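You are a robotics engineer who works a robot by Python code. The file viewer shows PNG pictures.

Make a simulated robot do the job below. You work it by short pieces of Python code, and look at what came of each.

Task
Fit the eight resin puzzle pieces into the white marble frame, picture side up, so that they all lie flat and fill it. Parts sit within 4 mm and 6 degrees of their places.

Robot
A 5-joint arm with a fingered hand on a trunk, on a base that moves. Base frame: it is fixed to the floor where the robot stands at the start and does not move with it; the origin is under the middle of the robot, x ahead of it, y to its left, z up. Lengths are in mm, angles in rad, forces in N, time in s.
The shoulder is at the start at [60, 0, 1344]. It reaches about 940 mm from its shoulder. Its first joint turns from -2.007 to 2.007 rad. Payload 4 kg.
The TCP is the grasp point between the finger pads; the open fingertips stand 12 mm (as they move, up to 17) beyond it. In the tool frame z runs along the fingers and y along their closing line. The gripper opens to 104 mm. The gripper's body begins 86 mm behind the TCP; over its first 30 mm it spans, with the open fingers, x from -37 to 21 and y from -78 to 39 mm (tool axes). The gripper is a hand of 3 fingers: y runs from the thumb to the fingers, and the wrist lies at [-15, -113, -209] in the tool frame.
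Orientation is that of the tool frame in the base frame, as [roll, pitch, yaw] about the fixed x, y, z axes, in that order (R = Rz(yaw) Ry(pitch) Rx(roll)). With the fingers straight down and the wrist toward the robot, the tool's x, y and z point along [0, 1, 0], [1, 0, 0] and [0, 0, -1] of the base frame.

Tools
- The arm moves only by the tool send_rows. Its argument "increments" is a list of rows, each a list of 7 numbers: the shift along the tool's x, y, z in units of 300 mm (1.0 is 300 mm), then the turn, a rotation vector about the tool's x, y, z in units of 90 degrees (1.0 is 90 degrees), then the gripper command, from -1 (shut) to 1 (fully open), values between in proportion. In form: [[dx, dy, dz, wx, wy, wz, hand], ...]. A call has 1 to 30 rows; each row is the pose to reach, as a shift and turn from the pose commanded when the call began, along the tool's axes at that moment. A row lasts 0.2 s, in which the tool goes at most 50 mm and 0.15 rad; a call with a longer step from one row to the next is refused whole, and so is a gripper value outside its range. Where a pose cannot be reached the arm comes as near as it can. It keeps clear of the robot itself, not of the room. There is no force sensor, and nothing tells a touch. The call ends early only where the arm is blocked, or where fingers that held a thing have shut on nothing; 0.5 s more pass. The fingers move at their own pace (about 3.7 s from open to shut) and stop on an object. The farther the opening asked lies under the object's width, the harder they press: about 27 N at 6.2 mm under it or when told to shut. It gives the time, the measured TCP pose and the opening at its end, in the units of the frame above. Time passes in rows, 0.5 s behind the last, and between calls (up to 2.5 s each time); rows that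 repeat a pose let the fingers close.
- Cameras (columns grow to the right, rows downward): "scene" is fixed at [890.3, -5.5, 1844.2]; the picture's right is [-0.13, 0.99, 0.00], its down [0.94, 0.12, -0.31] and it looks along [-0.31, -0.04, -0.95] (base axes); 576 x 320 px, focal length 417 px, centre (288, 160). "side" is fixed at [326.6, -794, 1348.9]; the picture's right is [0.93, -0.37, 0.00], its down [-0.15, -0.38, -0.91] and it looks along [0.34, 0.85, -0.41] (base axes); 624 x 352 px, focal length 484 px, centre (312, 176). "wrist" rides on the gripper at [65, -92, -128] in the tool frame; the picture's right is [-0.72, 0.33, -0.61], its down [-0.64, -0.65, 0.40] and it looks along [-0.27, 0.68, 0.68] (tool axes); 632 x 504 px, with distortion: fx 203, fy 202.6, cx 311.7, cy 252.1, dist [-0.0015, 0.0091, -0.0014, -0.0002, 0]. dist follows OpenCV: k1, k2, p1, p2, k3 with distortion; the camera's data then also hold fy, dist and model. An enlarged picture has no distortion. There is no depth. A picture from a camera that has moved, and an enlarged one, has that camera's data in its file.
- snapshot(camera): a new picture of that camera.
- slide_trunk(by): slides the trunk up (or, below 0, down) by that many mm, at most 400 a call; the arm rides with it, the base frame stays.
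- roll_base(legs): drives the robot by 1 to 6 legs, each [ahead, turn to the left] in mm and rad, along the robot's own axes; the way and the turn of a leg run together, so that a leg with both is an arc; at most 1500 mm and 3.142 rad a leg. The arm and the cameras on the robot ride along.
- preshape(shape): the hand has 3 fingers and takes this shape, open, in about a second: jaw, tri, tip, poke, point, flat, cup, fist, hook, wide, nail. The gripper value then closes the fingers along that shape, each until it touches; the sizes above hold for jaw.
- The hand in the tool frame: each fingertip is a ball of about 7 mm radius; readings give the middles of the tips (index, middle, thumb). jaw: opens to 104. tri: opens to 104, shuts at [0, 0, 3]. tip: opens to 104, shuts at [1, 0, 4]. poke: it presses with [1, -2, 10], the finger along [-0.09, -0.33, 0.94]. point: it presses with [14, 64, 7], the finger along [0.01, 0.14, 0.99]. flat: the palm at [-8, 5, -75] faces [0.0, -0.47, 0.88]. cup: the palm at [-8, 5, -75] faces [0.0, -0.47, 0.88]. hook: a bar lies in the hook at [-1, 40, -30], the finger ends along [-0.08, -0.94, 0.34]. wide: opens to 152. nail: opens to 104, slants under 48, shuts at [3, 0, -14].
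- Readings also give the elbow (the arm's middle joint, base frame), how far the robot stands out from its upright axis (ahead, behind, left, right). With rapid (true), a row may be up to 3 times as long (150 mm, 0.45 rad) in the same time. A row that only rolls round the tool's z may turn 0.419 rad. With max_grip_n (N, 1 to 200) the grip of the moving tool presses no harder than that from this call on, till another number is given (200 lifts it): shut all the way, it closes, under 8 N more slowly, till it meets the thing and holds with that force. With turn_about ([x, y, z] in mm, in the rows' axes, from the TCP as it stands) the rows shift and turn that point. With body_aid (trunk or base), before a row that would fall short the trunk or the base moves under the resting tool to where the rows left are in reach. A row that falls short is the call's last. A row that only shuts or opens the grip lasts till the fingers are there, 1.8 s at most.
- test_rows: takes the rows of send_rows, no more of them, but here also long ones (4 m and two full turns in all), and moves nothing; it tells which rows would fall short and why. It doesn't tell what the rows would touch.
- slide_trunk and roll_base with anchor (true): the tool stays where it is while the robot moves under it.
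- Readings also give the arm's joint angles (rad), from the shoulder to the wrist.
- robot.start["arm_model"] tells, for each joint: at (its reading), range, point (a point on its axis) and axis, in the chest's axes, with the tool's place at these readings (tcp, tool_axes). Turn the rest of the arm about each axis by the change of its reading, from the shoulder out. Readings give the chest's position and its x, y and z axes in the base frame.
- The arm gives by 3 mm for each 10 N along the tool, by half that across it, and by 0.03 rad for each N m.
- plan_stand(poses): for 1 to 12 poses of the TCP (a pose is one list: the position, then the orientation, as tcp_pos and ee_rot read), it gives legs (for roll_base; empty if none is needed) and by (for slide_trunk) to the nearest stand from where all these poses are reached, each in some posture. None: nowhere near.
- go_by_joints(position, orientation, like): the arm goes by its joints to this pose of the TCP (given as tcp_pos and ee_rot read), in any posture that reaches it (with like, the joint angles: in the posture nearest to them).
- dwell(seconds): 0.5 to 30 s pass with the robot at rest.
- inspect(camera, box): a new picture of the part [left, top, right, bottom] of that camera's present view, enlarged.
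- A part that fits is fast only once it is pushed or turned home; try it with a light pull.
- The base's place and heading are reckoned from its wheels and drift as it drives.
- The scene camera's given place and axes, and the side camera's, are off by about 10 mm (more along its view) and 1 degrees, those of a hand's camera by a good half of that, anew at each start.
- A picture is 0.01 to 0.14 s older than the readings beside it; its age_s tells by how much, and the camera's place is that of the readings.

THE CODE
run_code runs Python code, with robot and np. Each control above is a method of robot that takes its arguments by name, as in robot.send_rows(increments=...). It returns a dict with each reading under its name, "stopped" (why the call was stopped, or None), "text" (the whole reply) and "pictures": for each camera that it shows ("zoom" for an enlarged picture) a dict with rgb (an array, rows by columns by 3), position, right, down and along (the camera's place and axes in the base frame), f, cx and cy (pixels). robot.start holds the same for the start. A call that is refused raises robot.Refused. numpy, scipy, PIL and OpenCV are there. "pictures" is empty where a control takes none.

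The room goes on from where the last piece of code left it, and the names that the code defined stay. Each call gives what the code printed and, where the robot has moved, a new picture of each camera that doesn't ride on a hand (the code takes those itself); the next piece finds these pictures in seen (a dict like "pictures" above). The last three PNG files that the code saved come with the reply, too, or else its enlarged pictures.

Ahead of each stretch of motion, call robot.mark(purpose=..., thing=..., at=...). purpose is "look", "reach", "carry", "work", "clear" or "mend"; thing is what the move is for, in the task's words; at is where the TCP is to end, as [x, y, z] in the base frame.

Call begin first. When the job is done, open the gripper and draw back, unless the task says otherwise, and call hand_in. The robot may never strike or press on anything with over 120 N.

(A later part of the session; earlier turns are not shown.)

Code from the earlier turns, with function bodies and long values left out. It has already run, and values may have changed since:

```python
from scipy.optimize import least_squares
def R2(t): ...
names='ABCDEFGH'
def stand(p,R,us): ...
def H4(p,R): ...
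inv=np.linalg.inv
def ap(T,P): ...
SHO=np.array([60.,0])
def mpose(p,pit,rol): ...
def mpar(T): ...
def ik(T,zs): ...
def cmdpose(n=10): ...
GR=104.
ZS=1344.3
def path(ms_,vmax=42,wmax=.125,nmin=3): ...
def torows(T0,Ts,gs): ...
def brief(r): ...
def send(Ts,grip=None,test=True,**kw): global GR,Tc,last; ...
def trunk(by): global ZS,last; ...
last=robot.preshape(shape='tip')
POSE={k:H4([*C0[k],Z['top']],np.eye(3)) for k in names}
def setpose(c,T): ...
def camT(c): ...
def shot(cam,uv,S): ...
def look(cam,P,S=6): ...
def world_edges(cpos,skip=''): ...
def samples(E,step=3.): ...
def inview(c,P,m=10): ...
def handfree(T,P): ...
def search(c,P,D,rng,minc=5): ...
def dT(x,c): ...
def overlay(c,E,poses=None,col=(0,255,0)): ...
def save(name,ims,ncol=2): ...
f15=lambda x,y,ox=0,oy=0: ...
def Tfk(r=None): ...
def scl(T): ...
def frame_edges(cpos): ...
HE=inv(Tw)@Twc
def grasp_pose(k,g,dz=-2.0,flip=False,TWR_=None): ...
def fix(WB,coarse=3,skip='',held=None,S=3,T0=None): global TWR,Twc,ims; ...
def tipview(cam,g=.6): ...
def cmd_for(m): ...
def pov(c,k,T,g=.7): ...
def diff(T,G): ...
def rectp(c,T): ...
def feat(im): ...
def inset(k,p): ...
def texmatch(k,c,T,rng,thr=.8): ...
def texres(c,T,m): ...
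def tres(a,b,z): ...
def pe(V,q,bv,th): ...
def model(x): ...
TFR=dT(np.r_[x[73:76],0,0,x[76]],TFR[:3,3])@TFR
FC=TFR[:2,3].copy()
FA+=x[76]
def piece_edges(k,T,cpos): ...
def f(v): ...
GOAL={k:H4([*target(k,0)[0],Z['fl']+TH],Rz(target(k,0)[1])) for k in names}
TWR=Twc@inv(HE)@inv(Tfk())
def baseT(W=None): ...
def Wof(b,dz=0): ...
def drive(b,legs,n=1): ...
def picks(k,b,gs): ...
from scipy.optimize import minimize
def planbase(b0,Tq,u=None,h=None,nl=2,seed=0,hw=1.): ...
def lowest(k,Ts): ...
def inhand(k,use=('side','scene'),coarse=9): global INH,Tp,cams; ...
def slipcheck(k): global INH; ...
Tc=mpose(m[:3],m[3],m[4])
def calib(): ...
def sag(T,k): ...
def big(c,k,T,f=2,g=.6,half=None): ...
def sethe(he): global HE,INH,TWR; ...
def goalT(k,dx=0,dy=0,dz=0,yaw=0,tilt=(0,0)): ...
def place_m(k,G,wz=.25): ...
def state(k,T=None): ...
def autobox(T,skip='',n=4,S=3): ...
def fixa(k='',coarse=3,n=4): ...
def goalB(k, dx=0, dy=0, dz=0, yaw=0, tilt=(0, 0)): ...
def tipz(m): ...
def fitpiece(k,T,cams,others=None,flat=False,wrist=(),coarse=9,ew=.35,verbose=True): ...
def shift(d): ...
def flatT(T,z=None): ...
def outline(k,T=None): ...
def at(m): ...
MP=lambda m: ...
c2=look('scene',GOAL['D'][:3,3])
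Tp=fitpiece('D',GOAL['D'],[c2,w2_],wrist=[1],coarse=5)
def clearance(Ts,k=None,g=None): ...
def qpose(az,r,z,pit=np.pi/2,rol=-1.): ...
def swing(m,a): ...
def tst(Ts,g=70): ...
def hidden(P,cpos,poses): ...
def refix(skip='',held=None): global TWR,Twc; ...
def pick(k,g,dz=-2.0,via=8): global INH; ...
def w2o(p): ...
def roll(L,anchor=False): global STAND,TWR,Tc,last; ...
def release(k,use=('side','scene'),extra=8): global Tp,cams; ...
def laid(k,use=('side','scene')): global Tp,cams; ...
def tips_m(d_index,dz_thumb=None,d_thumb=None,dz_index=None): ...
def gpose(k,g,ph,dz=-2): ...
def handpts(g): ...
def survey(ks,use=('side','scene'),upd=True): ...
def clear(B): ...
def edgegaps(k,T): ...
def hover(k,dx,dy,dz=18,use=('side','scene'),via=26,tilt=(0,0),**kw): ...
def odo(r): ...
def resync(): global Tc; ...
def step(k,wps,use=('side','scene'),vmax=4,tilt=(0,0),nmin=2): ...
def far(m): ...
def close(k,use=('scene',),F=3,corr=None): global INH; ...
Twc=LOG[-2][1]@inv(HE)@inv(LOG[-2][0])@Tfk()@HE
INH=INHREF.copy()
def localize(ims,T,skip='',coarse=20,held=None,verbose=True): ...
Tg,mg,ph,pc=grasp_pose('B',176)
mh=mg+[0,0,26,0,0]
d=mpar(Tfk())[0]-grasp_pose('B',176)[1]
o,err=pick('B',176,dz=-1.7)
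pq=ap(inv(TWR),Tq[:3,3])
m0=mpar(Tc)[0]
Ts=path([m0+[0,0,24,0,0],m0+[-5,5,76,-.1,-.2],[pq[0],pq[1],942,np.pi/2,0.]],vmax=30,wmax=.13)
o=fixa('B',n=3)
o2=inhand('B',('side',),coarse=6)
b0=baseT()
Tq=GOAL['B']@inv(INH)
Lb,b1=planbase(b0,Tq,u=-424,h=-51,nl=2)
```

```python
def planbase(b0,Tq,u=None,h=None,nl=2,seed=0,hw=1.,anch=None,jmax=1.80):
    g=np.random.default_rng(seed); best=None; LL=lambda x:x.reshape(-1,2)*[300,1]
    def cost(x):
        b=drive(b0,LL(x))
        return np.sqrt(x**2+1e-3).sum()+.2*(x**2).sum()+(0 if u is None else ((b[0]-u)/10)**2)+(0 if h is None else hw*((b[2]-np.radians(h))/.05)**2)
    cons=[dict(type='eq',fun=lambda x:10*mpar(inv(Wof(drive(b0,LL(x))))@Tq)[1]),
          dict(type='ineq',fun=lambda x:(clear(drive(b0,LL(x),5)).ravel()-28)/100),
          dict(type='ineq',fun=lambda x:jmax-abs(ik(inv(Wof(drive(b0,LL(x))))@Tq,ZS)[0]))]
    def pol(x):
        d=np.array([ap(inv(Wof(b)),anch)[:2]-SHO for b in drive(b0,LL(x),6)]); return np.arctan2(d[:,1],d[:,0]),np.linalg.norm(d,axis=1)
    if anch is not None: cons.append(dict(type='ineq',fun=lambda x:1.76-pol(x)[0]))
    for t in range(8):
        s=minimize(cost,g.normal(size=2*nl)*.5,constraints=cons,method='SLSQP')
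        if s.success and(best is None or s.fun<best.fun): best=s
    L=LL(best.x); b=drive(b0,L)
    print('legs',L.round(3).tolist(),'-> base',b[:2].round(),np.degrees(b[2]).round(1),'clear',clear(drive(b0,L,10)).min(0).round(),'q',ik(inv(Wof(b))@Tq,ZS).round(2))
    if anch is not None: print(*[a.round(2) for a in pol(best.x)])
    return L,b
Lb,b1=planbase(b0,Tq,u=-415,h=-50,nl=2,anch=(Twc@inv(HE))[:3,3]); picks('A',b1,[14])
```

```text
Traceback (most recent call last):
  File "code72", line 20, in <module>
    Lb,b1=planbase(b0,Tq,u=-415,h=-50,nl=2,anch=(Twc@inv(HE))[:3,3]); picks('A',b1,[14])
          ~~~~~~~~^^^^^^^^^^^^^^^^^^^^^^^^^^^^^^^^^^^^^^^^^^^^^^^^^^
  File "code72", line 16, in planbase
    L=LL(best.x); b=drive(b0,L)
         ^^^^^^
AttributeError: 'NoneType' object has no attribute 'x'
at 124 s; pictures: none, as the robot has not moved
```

```python
anch=(Twc@inv(HE))[:3,3]
def twolegs(b0,Tq,u,h,s1,x0,anch=None):
    mk=lambda x:np.array([[s1,x[0]],[x[1],x[2]]])
    def f(x):
        b=drive(b0,mk(x)); return [b[0]-u,(b[2]-np.radians(h))*300,500*mpar(inv(Wof(b))@Tq)[1]]
    s=least_squares(f,x0,x_scale=[1,300,1]); L=mk(s.x); b=drive(b0,L)
    print('legs',L.round(3).tolist(),'res',abs(s.fun).max().round(2),'-> base',b[:2].round(),np.degrees(b[2]).round(1),'clear',clear(drive(b0,L,10)).min(0).round(),'q',ik(inv(Wof(b))@Tq,ZS).round(2))
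    if anch is not None:
        d=np.array([ap(inv(Wof(b_)),anch)[:2]-SHO for b_ in drive(b0,L,12)]); print('   max J1',np.arctan2(d[:,1],d[:,0]).max().round(2),'max r',np.linalg.norm(d,axis=1).max().round())
    return L,b
for h in(-50,-44):
    for s1 in(0,40,100,200): twolegs(b0,Tq,-415,h,s1,[-.7,600,1.2],anch)
```

```text
legs [[0.0, -0.864], [678.583, 1.33]] res 0.0 -> base [-415. -465.] -50.0 clear [73. 46. 75.] q [ -1.73   0.95   1.84  -0.48  -0.76 479.1 ]
   max J1 1.85 max r 601.0
legs [[40.0, -0.835], [635.728, 1.302]] res 0.0 -> base [-415. -465.] -50.0 clear [72. 55. 75.] q [ -1.73   0.95   1.84  -0.48  -0.76 479.1 ]
   max J1 1.9 max r 601.0
legs [[100.0, -0.792], [571.458, 1.259]] res 0.0 -> base [-415. -465.] -50.0 clear [71. 67. 75.] q [ -1.73   0.95   1.84  -0.48  -0.76 479.1 ]
   max J1 1.97 max r 601.0
legs [[200.0, -0.72], [464.366, 1.186]] res 0.0 -> base [-415. -465.] -50.0 clear [67. 79. 75.] q [ -1.73   0.95   1.84  -0.48  -0.76 479.1 ]
   max J1 2.09 max r 601.0
legs [[0.0, -0.968], [695.324, 1.54]] res 0.0 -> base [-415. -464.] -44.0 clear [73. 42. 76.] q [ -1.62   0.94   1.87  -0.5   -0.76 472.48]
   max J1 1.95 max r 604.0
legs [[40.0, -0.934], [651.316, 1.505]] res 0.0 -> base [-415. -464.] -44.0 clear [73. 52. 76.] q [ -1.62   0.94   1.87  -0.5   -0.76 472.48]
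   max J1 1.99 max r 604.0
legs [[100.0, -0.881], [585.326, 1.453]] res 0.0 -> base [-415. -464.] -44.0 clear [71. 65. 76.] q [ -1.62   0.94   1.87  -0.5   -0.76 472.48]
   max J1 2.05 max r 603.0
legs [[200.0, -0.793], [475.396, 1.365]] res 0.0 -> base [-415. -464.] -44.0 clear [68. 78. 76.] q [ -1.62   0.94   1.87  -0.5   -0.76 472.48]
   max J1 2.16 max r 603.0
at 124 s; pictures: none, as the robot has not moved
```

```python
Lb,b1=twolegs(b0,Tq,-418,-54,0,[-.7,600,1.2],anch)
d=np.array([ap(inv(Wof(b_)),anch) for b_ in drive(b0,Lb,14)]); az=np.arctan2(d[:,1],d[:,0]-60); hd=drive(b0,Lb,14)[:,2]
t=tst([mpose([*p[:2],942],np.pi/2,a+h_-az[0]-hd[0]) for p,a,h_ in zip(d,az,hd)],0); print(t)
if t.startswith('every'):
    roll(Lb,True); print(last['text'][-60:])
    o=fixa('B',coarse=24,n=3); save('a.png',o,3); print(baseT()); m=place_m('B',goalB('B',-.5,1,18)); picks('A',baseT(),[14])
```

```text
legs [[0.0, -0.804], [673.955, 1.201]] res 0.0 -> base [-418. -470.] -54.0 clear [73. 50. 70.] q [ -1.8    0.96   1.81  -0.46  -0.76 488.19]
   max J1 1.81 max r 611.0
every row is in reach
{'stopped': None, 't': 144.2, 'tcp_pos': [755.6, -48.7, 941.9], 'gripper_width': 41.1, 'fingertips': [[0.0, 26.8, 4.5], [-8.9, -3.7, -51.8], [-0.3, -30.5, 3.3]], 'joint angles': [-1.709, 0.991, 0.0, 1.255, 0.0, 0.895, 1.168], 'robot x, y, heading': [448.9, -561.1, -0.647], 'chest position': [447.9, -559.8, 1215.4]}
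 planned [-418.    -469.712   -0.942] odometry [-402.038 -462.212   -0.949]
 cmd [-61.765 593.309 942.202   1.57    1.168] 0.0001155644050417981 fk [-61.437 593.809 941.147   1.57    1.168]
4, 0.7974, -0.0004], [0.0001, 0.0003, 1.0]]
cut short: leg 2
 coarse [16.  2.  0.] -1.0
 coarse [0. 1. 0.] 0.40000000000000013
 localize n 719 med 0.34 inl 0.86
 loc tex 573 med 0.08 moved [ 0.099 -0.05   0.06 ]
 vision-pred [-15.927  -2.145   0.316] [-0.005  0.003  0.014]
[-412.419 -465.679   -0.935]
 plan d(frame axes) [-0.47   0.94  17.999] deg [0.281 0.141 0.007] q [ -1.79   0.91   1.86  -0.46  -0.75 475.28]
  A 14 ph 11.1 fa 9.8 mg 11.2 w 59.1 T [ -1.43   0.82   2.39  -0.75   0.31 324.27] place [  8. 324. -67.   0.]
at 144 s; pictures: scene, side, a.png
```

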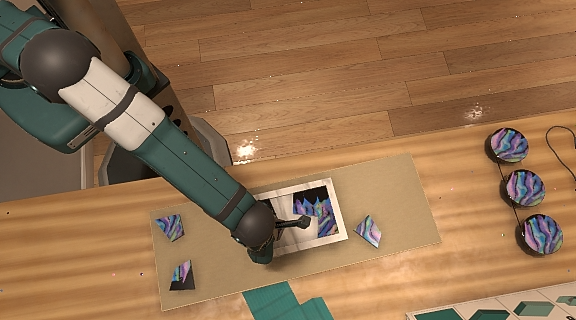

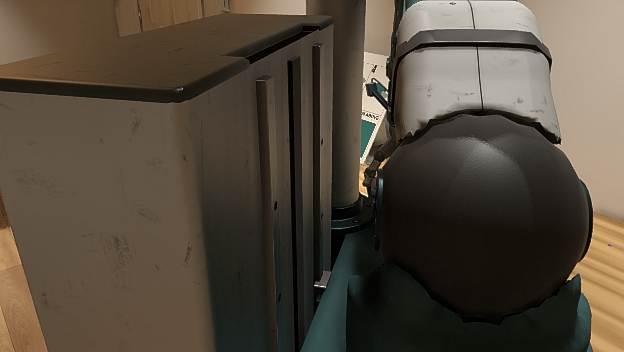

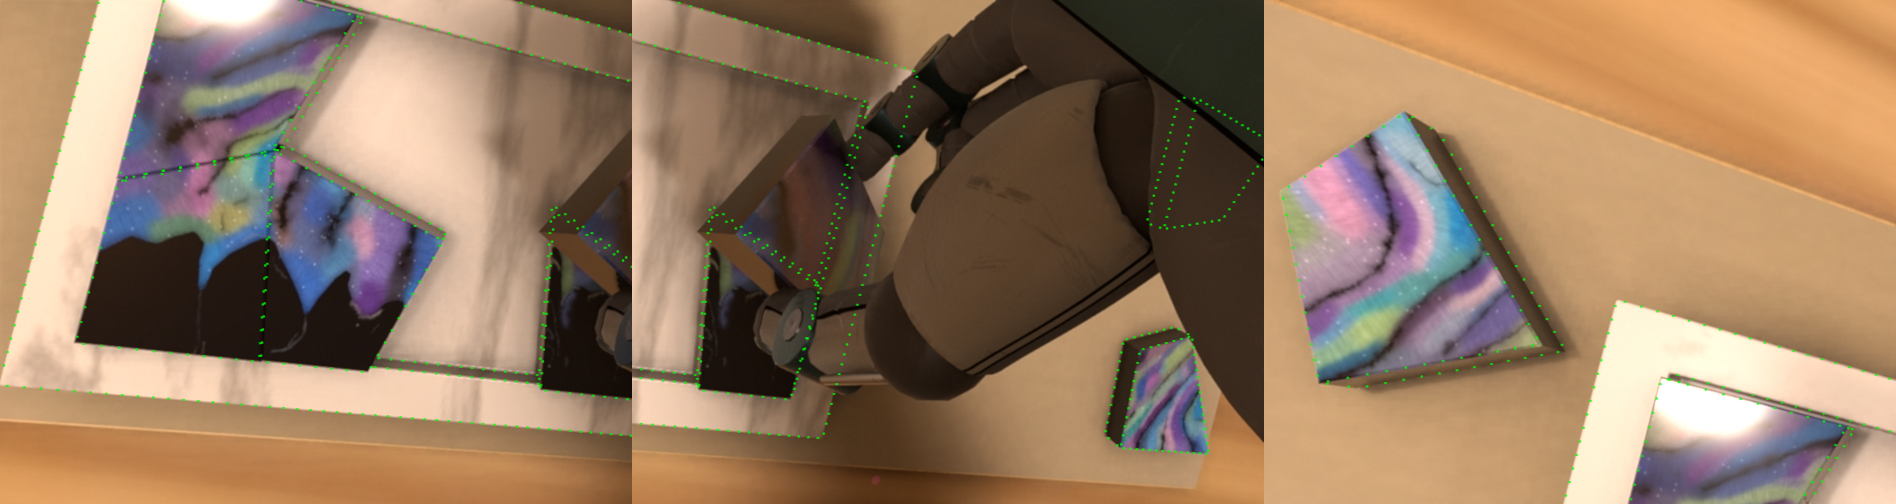

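```python
print(last['text'])
hover('B',-.85,.8,19,use=('scene',),via=34)
```

```text
t: 144.2
tcp_pos: [755.6, -48.7, 941.9]
ee_rot: [-2.496, 0.0, 1.466]
gripper_width: 41.1
shape: tip
fingertips: [[0.0, 26.8, 4.5], [-8.9, -3.7, -51.8], [-0.3, -30.5, 3.3]]
joint angles: [-1.709, 0.991, 0.0, 1.255, 0.0, 0.895, 1.168]
elbow: [643.9, -331.3, 1370.9]
trunk travel left (down, up): [-728.0, 262.0]
robot x, y, heading: [448.9, -561.1, -0.647]
stands out: [286.0, 286.0, 671.0, 326.0]
chest position: [447.9, -559.8, 1215.4]
chest axes: [[0.7974, -0.6034, 0.0001], [0.6034, 0.7974, -0.0004], [0.0001, 0.0003, 1.0]]
cut short: leg 2
 plan d(frame axes) [-0.819  0.738 18.999] deg [0.29  0.146 0.008] q [ -1.79   0.9    1.86  -0.46  -0.75 474.61]
 lowest over laid pieces [32, 31, 29, 28, 27, 26, 26, 25, 25, 25, 25, 25, 25, 25, 24, 23, 21, 18, 14, 8]
{'stopped': None, 't': 148.5, 'tcp_pos': [756.0, -50.0, 895.1], 'gripper_width': 41.1, 'fingertips': [[0.0, 26.8, 4.5], [-8.9, -3.7, -51.8], [-0.3, -30.5, 3.3]], 'joint angles': [-1.794, 0.902, 0.0, 1.862, 0.0, -0.456, -0.754], 'robot x, y, heading': [448.9, -561.0, -0.647], 'chest position': [448.0, -559.6, 1215.4]}
 fk-cmd [ 0.031 -0.27  -1.604] [ 0.002  0.001 -0.002]
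 loc tex 590 med 0.09 moved [ 0.041  0.015 -0.192]
 vision-pred [0.973 1.116 0.225] [ 0.006  0.005 -0.   ]
d(frame axes) [-0.323  1.274 18.663] deg [0.535 0.399 0.11 ]
 fit B edges [100, 88] tex [78, 74] med [0.21, 0.08] sd [0.02 0.02 0.02] [0.08 0.08 0.06]
 slip(tool) [ 0.192 -0.356 -0.204] [0.038 0.569 0.019]
 tips in piece [[-28.3, -6.8, -2.6], [27.3, 7.1, -2.7]] [-5.566 -6.935]
 now d(frame axes) [-0.657  0.975 18.733] deg [0.625 0.962 0.088]
 corners(BL,TL,TR,BR) [[-0.9, 1.1, 19.3], [-0.9, 1.2, 18.4], [-0.8, 1.2, 18.0], [-0.8, 1.0, 19.2]]
 tips xy [[32.6, -39.7], [20.9, -95.8]] tip bottoms over floor [21.4 19.9]
{'T:wall': [1.6, 1.5], 'R:wall': [1.9, 1.8], 'B:E': [1.0, 1.0]}
at 148 s; pictures: scene, side, a.png
```

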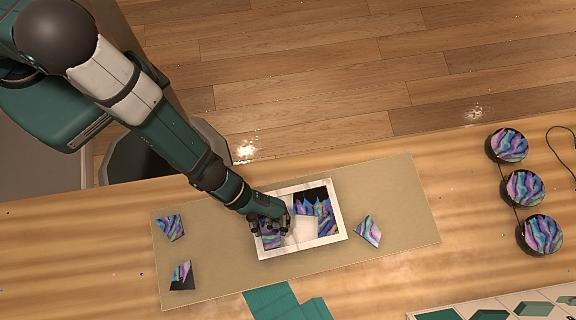

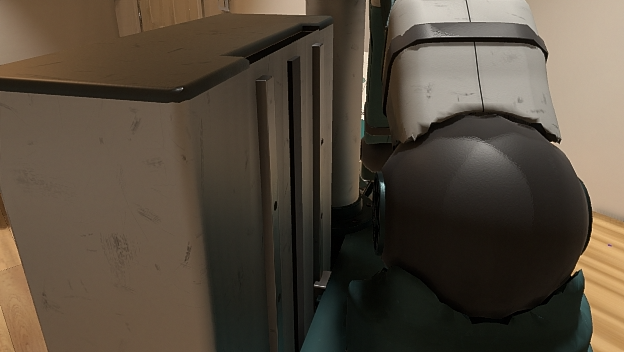

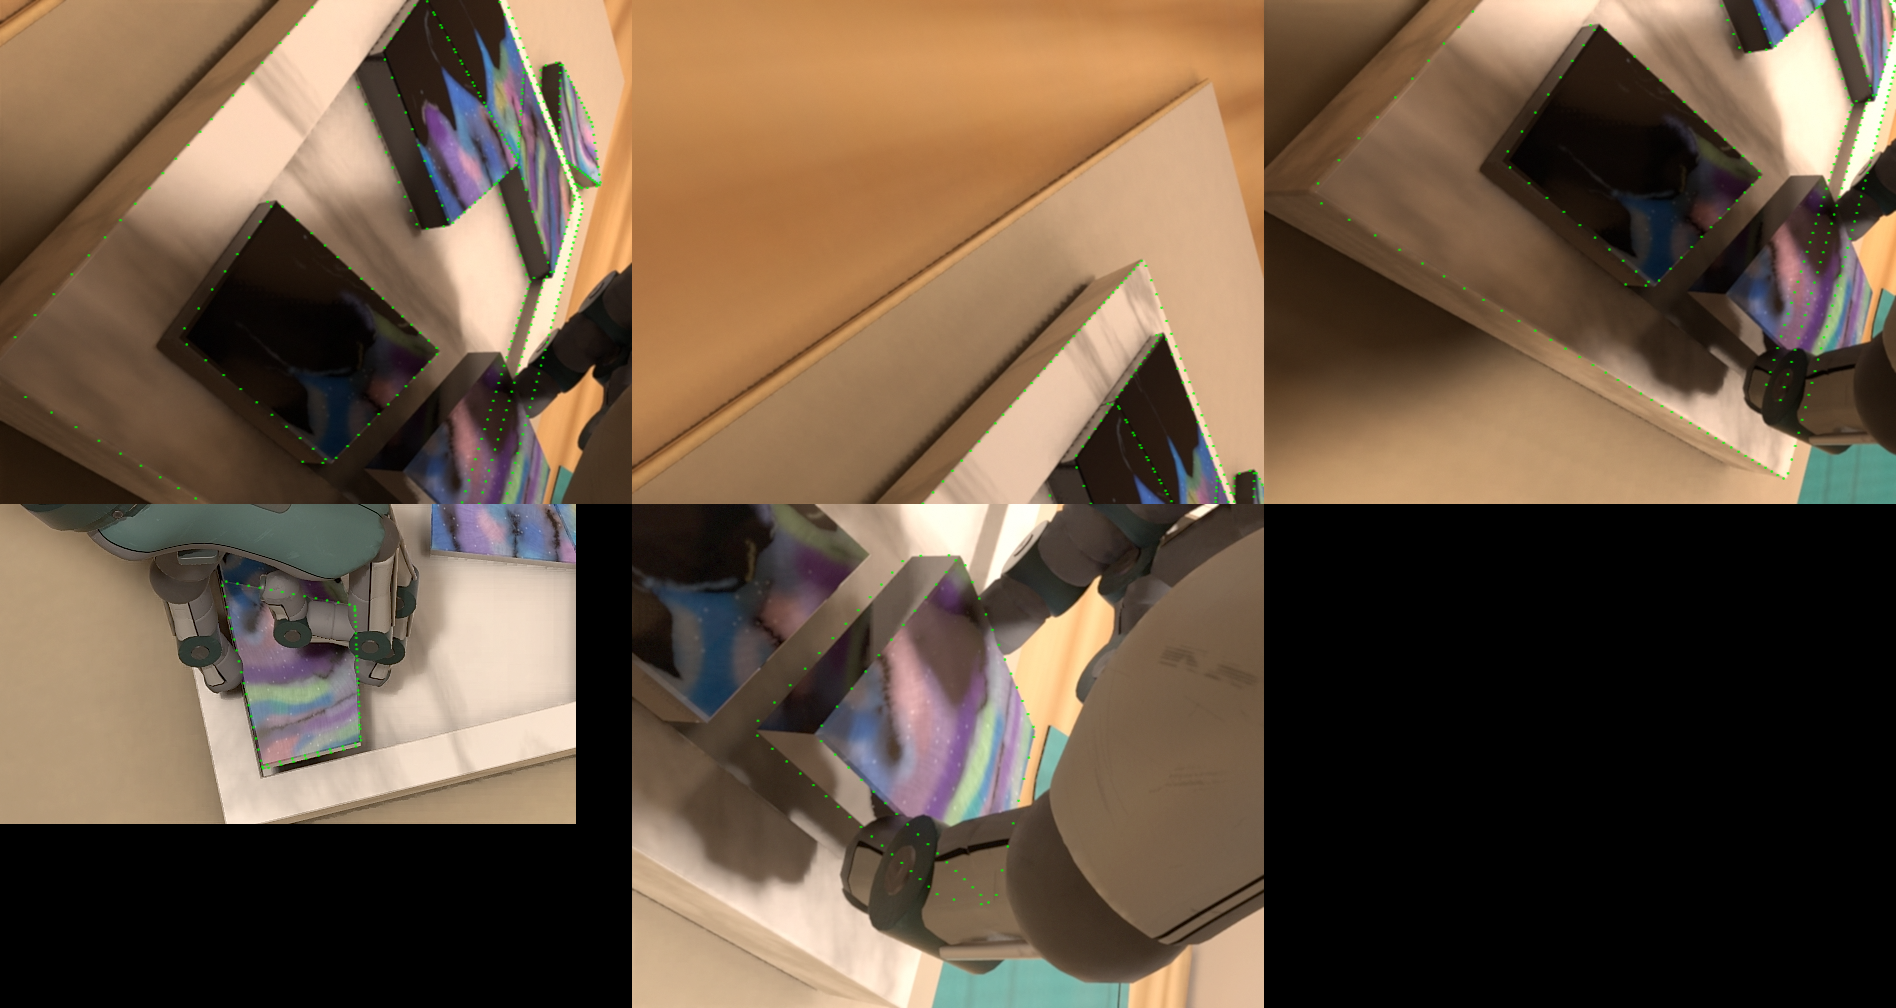

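```python
def nudge(k,ds,use=('scene',)):
    m0=mpar(Tc)[0]; send([MP(m0+shift(d)) for d in ds])
    o=fixa(k,n=2); print(*diff(Twc@inv(HE)@INH,GOAL[k])); o2=inhand(k,use,coarse=0); state(k); print(edgegaps(k,Tp)); save('a.png',o2,3)
nudge('B',[(.1,-.2,-2.5),(.1,-.4,-6.5),(.1,-.4,-9.5)])
```

```text
{'stopped': None, 't': 149.3, 'tcp_pos': [757.9, -49.0, 886.1], 'gripper_width': 41.1, 'fingertips': [[0.0, 26.8, 4.5], [-8.9, -3.7, -51.8], [-0.3, -30.5, 3.3]], 'joint angles': [-1.794, 0.927, 0.0, 1.848, 0.0, -0.468, -0.752], 'robot x, y, heading': [448.9, -561.0, -0.647], 'chest position': [447.9, -559.7, 1215.4]}
 fk-cmd [-0.748  0.896 -1.069] [ 0.001  0.001 -0.001]
 loc tex 481 med 0.08 moved [ 0.03  -0.127  0.077]
 vision-pred [-0.15  -0.357 -0.54 ] [-0.001  0.001  0.001]
d(frame axes) [-0.261  1.577  9.224] deg [0.682 1.045 0.039]
 fit B edges [82, 96] tex [77, 74] med [0.16, 0.09] sd [0.02 0.02 0.02] [0.08 0.08 0.06]
 slip(tool) [-0.003 -0.032 -0.008] [0.002 0.055 0.018]
 tips in piece [[-28.4, -6.8, -2.7], [27.2, 7.1, -2.7]] [-5.597 -6.907]
 now d(frame axes) [-0.269  1.546  9.231] deg [0.701 1.098 0.024]
 corners(BL,TL,TR,BR) [[-0.5, 1.7, 9.9], [-0.5, 1.7, 8.8], [-0.5, 1.7, 8.4], [-0.5, 1.7, 9.8]]
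 tips xy [[33.0, -39.1], [21.3, -95.2]] tip bottoms over floor [11.9 10.4]
{'T:wall': [1.2, 1.2], 'R:wall': [2.5, 2.5], 'B:E': [1.1, 1.1]}
at 149 s; pictures: scene, side, a.png
```

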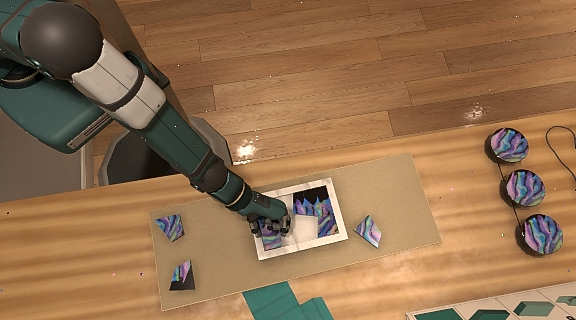

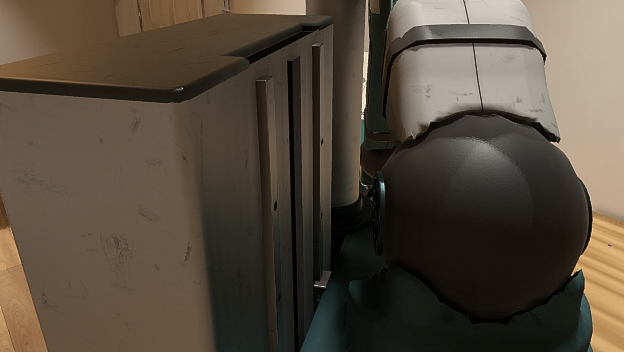

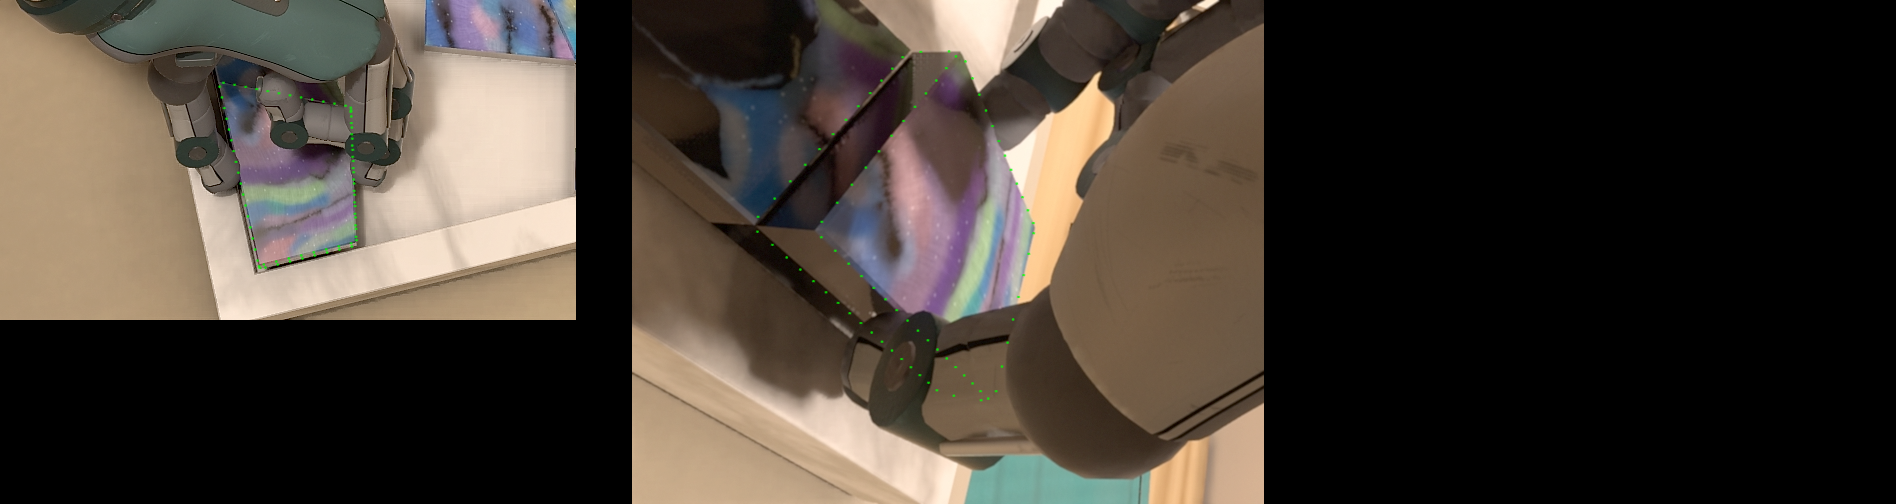

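```python
m0=mpar(Tc)[0]; send([MP(m0+shift([-.4,-1.0,-2.7]))])
o3=release('B',('scene',)); print(edgegaps('B',Tp)); save('a.png',o3,3); print(outline('B'),outline('E'),outline('F'))
```

```text
{'stopped': None, 't': 149.9, 'tcp_pos': [755.3, -51.4, 883.4], 'gripper_width': 41.1, 'fingertips': [[0.0, 26.8, 4.5], [-8.9, -3.7, -51.8], [0.2, -29.4, 1.2]], 'joint angles': [-1.794, 0.932, 0.0, 1.852, 0.0, -0.476, -0.752], 'robot x, y, heading': [448.9, -561.0, -0.647], 'chest position': [447.6, -560.0, 1215.5]}
 fk-cmd [-0.909 -0.374 -1.436] [ 0.001  0.002 -0.002]
{'stopped': None, 't': 151.0, 'tcp_pos': [757.4, -51.2, 882.9], 'gripper_width': 51.3, 'fingertips': [[0.6, 32.8, 5.2], [-8.9, -3.7, -51.8], [-1.0, -34.7, 1.8]], 'joint angles': [-1.792, 0.932, 0.0, 1.852, 0.0, -0.475, -0.754], 'robot x, y, heading': [448.9, -561.0, -0.647], 'chest position': [447.8, -559.9, 1215.4]}
 fk-cmd [ 0.382 -0.281 -1.566] [ 0.003  0.001 -0.002]
 loc tex 484 med 0.08 moved [ 0.039 -0.153  0.057]
 vision-pred [-0.407  0.631  0.101] [0.002 0.002 0.001]
 fit B edges [87, 69] tex [80, 92] med [0.16, 0.08] sd [0.02 0.02 0.02] [0.07 0.07 0.06]
 now d(frame axes) [-2.066  0.617  0.013] deg [0.049 0.078 0.307]
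 corners(BL,TL,TR,BR) [[-2.2, 0.5, 0.1], [-2.2, 0.8, -0.0], [-2.0, 0.8, -0.0], [-2.0, 0.4, 0.0]]
 tips xy [[33.1, -35.0], [19.4, -101.2]] tip bottoms over floor [8.1 8.9]
 tip gaps [3.892 3.895]
{'T:wall': [2.9, 2.7], 'R:wall': [1.5, 1.2], 'B:E': [0.2, 0.0]}
[[  6.209 -41.086]
 [ 57.624 -50.611]
 [ 57.8   -89.078]
 [-15.203 -89.435]] [[-60.402 -52.221]
 [  6.482 -40.424]
 [-15.029 -88.444]
 [-60.545 -88.429]] [[-60.032  40.305]
 [  9.008  51.684]
 [-10.804  -5.117]
 [-60.122   7.631]]
at 151 s; pictures: scene, side, a.png
```

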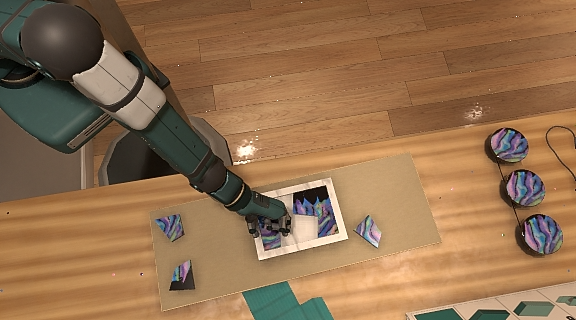

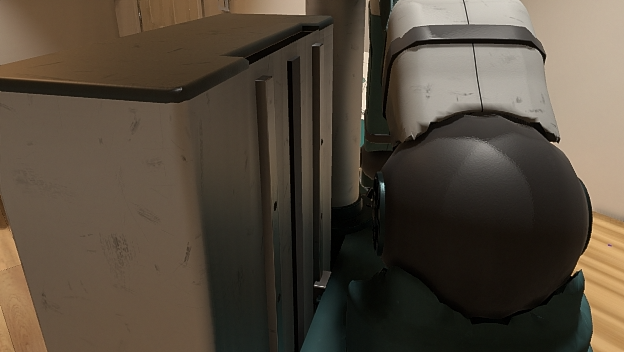

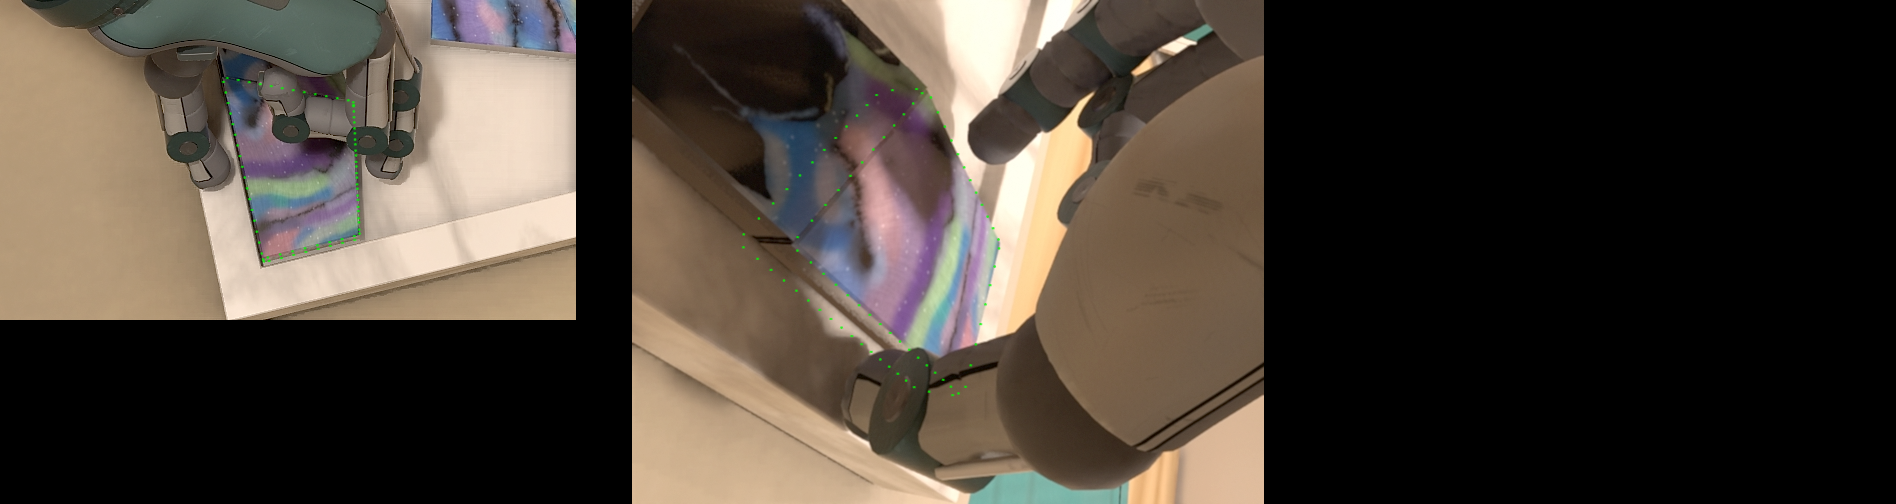

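```python
POSE['B']=flatT(POSE['B'])
def tipxy(): return (ap(Twc@inv(HE),last['fingertips'])[[0,2],:2]-FC)@R2(FA)
t0=tipxy()[0]
W_=[(31,-35.8,-2.5),(29.3,-38,-3.4),(29,-40.3,-3.4),(29,-40.3,-3.4),(25,-34,-3),(8,-29,-3),(-16,-31,-3),(-32,-36,-3.3),(-34,-40,-3.4),(-34,-43.2,-3.4)]
Ms=[tips_m((x-t0[0],y-t0[1],z_),1.0) for x,y,z_ in W_]
robot.mark(purpose='work',thing='resin puzzle piece',at=at(Ms[-1]))
send([MP(m) for m in Ms])
c2=look('scene',ap(TFR,[0,-50,5]))
for k in 'BE':
    T=fitpiece(k,POSE[k],[c2],coarse=4,flat=True); print(k,*diff(T,GOAL[k])); POSE[k]=flatT(T)
o=fixa(n=2,coarse=0); print(tipxy()); save('a.png',o+[overlay(c2,world_edges(c2['position']),POSE)],3)
```

```text
Traceback (most recent call last):
  File "code78", line 8, in <module>
    send([MP(m) for m in Ms])
    ~~~~^^^^^^^^^^^^^^^^^^^^^
  File "code14", line 25, in send
    if not t.startswith('every row'): raise RuntimeError(t)
                                      ^^^^^^^^^^^^^^^^^^^^^
RuntimeError: would fall short: row 8, 9 (row 8: the arm would meet the robot's body; short by 6.0 mm and 0.0 rad; another posture of the arm reaches the last pose; with body_aid the robot looks for a place from which the rows are in reach)
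fingertips at the last pose, as now bent (base frame): [[694.0, -49.0, 877.0], [684.0, -87.0, 932.0], [709.0, -115.0, 882.0]]
at 151 s; pictures: scene, side
```

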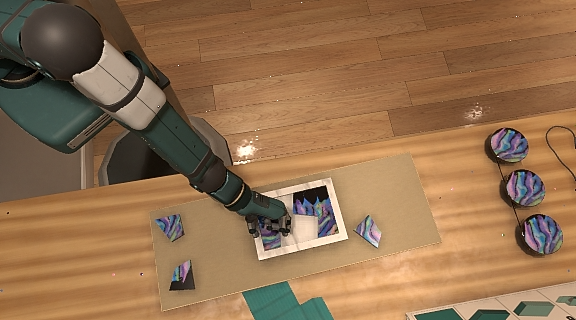

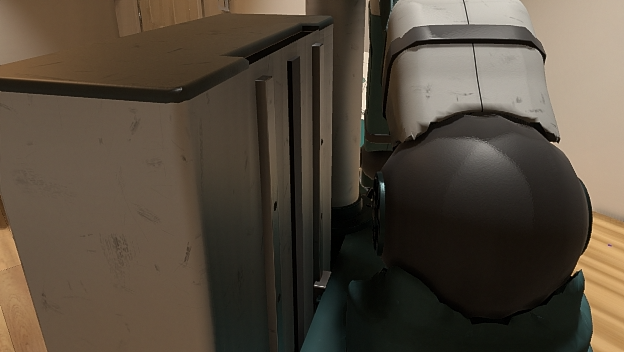

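```python
W_=[(31,-35.8,-2.5),(29.3,-38,-3.4),(29,-40.3,-3.4),(29,-40.4,-3.4),(25,-34,-3),(8,-30,-3),(-10,-32.5,-3),(-21,-36,-3.3),(-24,-39,-3.4),(-24.6,-41.8,-3.4)]
Ms=[tips_m((x-t0[0],y-t0[1],z_),1.0) for x,y,z_ in W_]
robot.mark(purpose='work',thing='resin puzzle piece',at=at(Ms[-1]))
send([MP(m) for m in Ms])
c2=look('scene',ap(TFR,[0,-50,5]))
for k in 'BE':
    T=fitpiece(k,POSE[k],[c2],coarse=4,flat=True); print(k,*diff(T,GOAL[k])); POSE[k]=flatT(T)
o=fix(autobox(TWR@Tfk()@HE,'BE',2),0,'BE'); print(tipxy())
wq=setpose(shot('wrist',(300,300),3),Twc)
for k in 'BE':
    T=fitpiece(k,POSE[k],[c2,wq],wrist=[1],coarse=4,flat=True); print(k,*diff(T,GOAL[k])); POSE[k]=flatT(T)
save('a.png',o+[overlay(c,world_edges(c['position']),POSE) for c in(c2,wq)],2)
```

```text
{'stopped': None, 't': 153.4, 'tcp_pos': [706.8, -77.5, 882.0], 'gripper_width': 52.6, 'fingertips': [[0.6, 32.8, 5.2], [-8.8, -4.3, -47.4], [-0.2, -33.7, 2.8]], 'joint angles': [-1.854, 0.869, 0.0, 1.967, 0.0, -0.45, -0.752], 'robot x, y, heading': [448.9, -561.0, -0.647], 'chest position': [447.8, -559.8, 1215.4]}
 fk-cmd [-0.057  0.344 -0.503] [ 0.002  0.002 -0.   ]
 fit B edges [103] tex [121] med [1.18, 0.03] sd [0.02 0.02 0.  ] [0.   0.   0.07]
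B d(frame axes) [-1.81 -0.31 -0.  ] deg [ 0.    -0.     0.061]
 fit E edges [82] tex [52] med [0.99, 0.04] sd [0.03 0.03 0.  ] [0.   0.   0.12]
E d(frame axes) [-0.798 -0.355  0.   ] deg [-0.    -0.     0.037]
 loc tex 244 med 0.1 moved [-0.024  0.061 -0.013]
 vision-pred [ 0.909 -0.952  0.43 ] [-0.002  0.001 -0.001]
[[ -23.73   -42.323]
 [ -33.357 -107.99 ]]
 fit B edges [103, 39] tex [121, 21] med [0.97, 0.04] sd [0.02 0.02 0.  ] [0.   0.   0.06]
B d(frame axes) [-1.798 -0.322  0.   ] deg [-0.     0.     0.059]
 fit E edges [90, 72] tex [52, 60] med [0.37, 0.18] sd [0.02 0.02 0.  ] [0.   0.   0.08]
E d(frame axes) [-0.681 -0.418  0.   ] deg [ 0.    -0.     0.077]
at 153 s; pictures: scene, side, a.png
```

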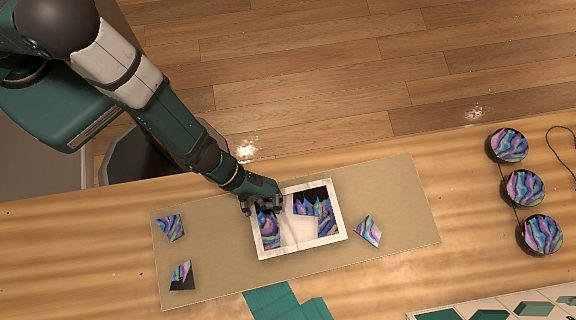

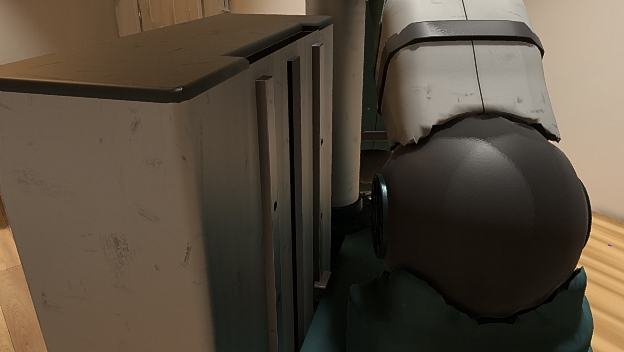

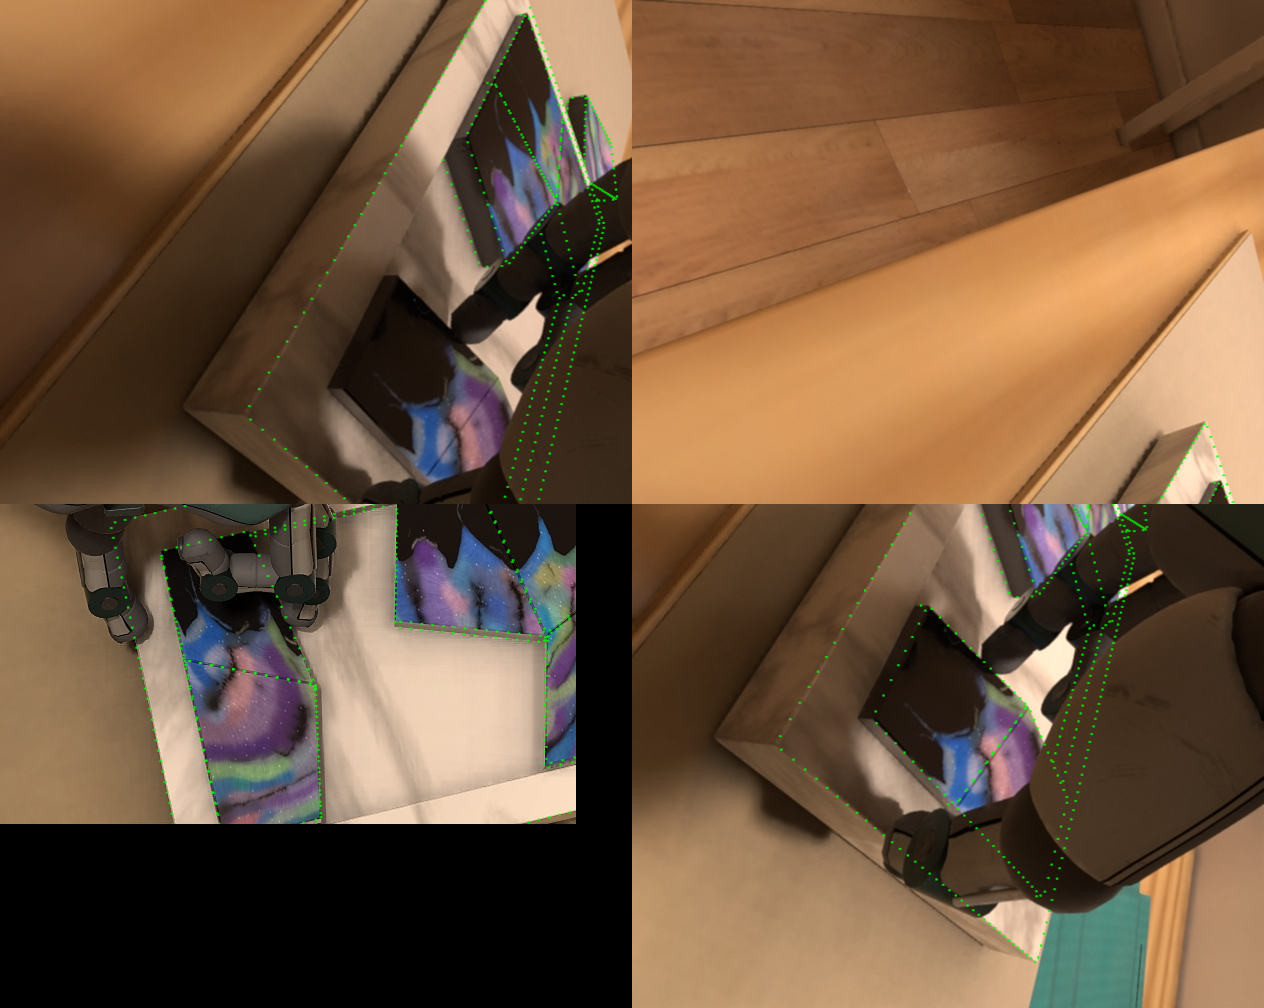

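```python
Tg,mg,ph,pc=grasp_pose('A',14,-1.4); print(ph,pc,ik(MP(mg),ZS))
m0=mpar(Tc)[0]; mh=mg+[0,0,26,0,0]
Ts=path([m0+shift([12,4,16]),m0+shift([22,-25,46]),np.r_[mh[:2],925,mh[3:]],mh],vmax=30); clearance(Ts,g=75)
robot.mark(purpose='reach',thing='resin puzzle piece',at=at(mg))
send(Ts,grip=[GR+4]+[75]*(len(Ts)-1))
def survey1(ks):
    cc=[look('scene',ap(TFR,[0,y,5])) for y in(-35,35)]
    for k in ks:
        j=int((GOAL[k][:3,3]-TFR[:3,3])@TFR[:3,1]>0)
        T=fitpiece(k,POSE[k],[cc[j]],coarse=4,flat=True,ew=.1,others={i:POSE[i] for i in names if i!=k},verbose=False); print(k,*diff(T,GOAL[k])); POSE[k]=flatT(T)
    return [overlay(c,world_edges(c['position']),POSE) for c in cc]
save('b.png',survey1('BDEFH')); o=fixa(n=3); d=mpar(Tfk())[0]-grasp_pose('A',14)[1]; print(d)
save('a.png',o+[tipview('scene')],2)
```

```text
11.636433386347232 {'f': array([33.949, 21.889]), 't': array([-29.495, -16.339]), 'fa': np.float64(9.787475784991607), 'mg': np.float64(11.170918421267132), 'J': [np.int64(1), np.int64(3)], 'w': np.float64(59.0714419782346), 'mid': array([2.227, 2.775])} [ -1.428   0.823   2.398  -0.768   0.314 321.648]
 lowest over laid pieces [3, 21, 35, 39, 39, 39, 38, 38, 37, 36, 33, 29, 21, 8, 1]
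{'stopped': None, 't': 156.7, 'tcp_pos': [769.1, -288.0, 887.4], 'gripper_width': 71.3, 'fingertips': [[0.4, 44.5, 4.1], [-8.8, -4.3, -47.4], [-0.2, -45.3, 2.8]], 'joint angles': [-1.429, 0.731, 0.0, 2.435, 0.0, -0.717, 0.316], 'robot x, y, heading': [448.9, -561.0, -0.647], 'chest position': [447.8, -559.8, 1215.4]}
 fk-cmd [-0.248  0.798 -0.537] [-0.003  0.002  0.   ]
B d(frame axes) [-1.721 -0.306 -0.   ] deg [ 0.    -0.     0.069]
D d(frame axes) [-0.67  -0.044 -0.   ] deg [-0.    -0.    -0.207]
E d(frame axes) [-0.71 -0.32 -0.  ] deg [ 0.    -0.    -0.031]
F d(frame axes) [-0.348  0.634  0.   ] deg [-0.     0.    -0.312]
H d(frame axes) [-1.27  0.32 -0.  ] deg [-0.    -0.     0.022]
 loc tex 1059 med 0.05 moved [-0.143 -0.059 -0.158]
 vision-pred [0.263 0.437 0.41 ] [-0.001 -0.003 -0.   ]
[-0.214  1.326 26.473 -0.006  0.003]
at 157 s; pictures: scene, side, b.png, a.png
```

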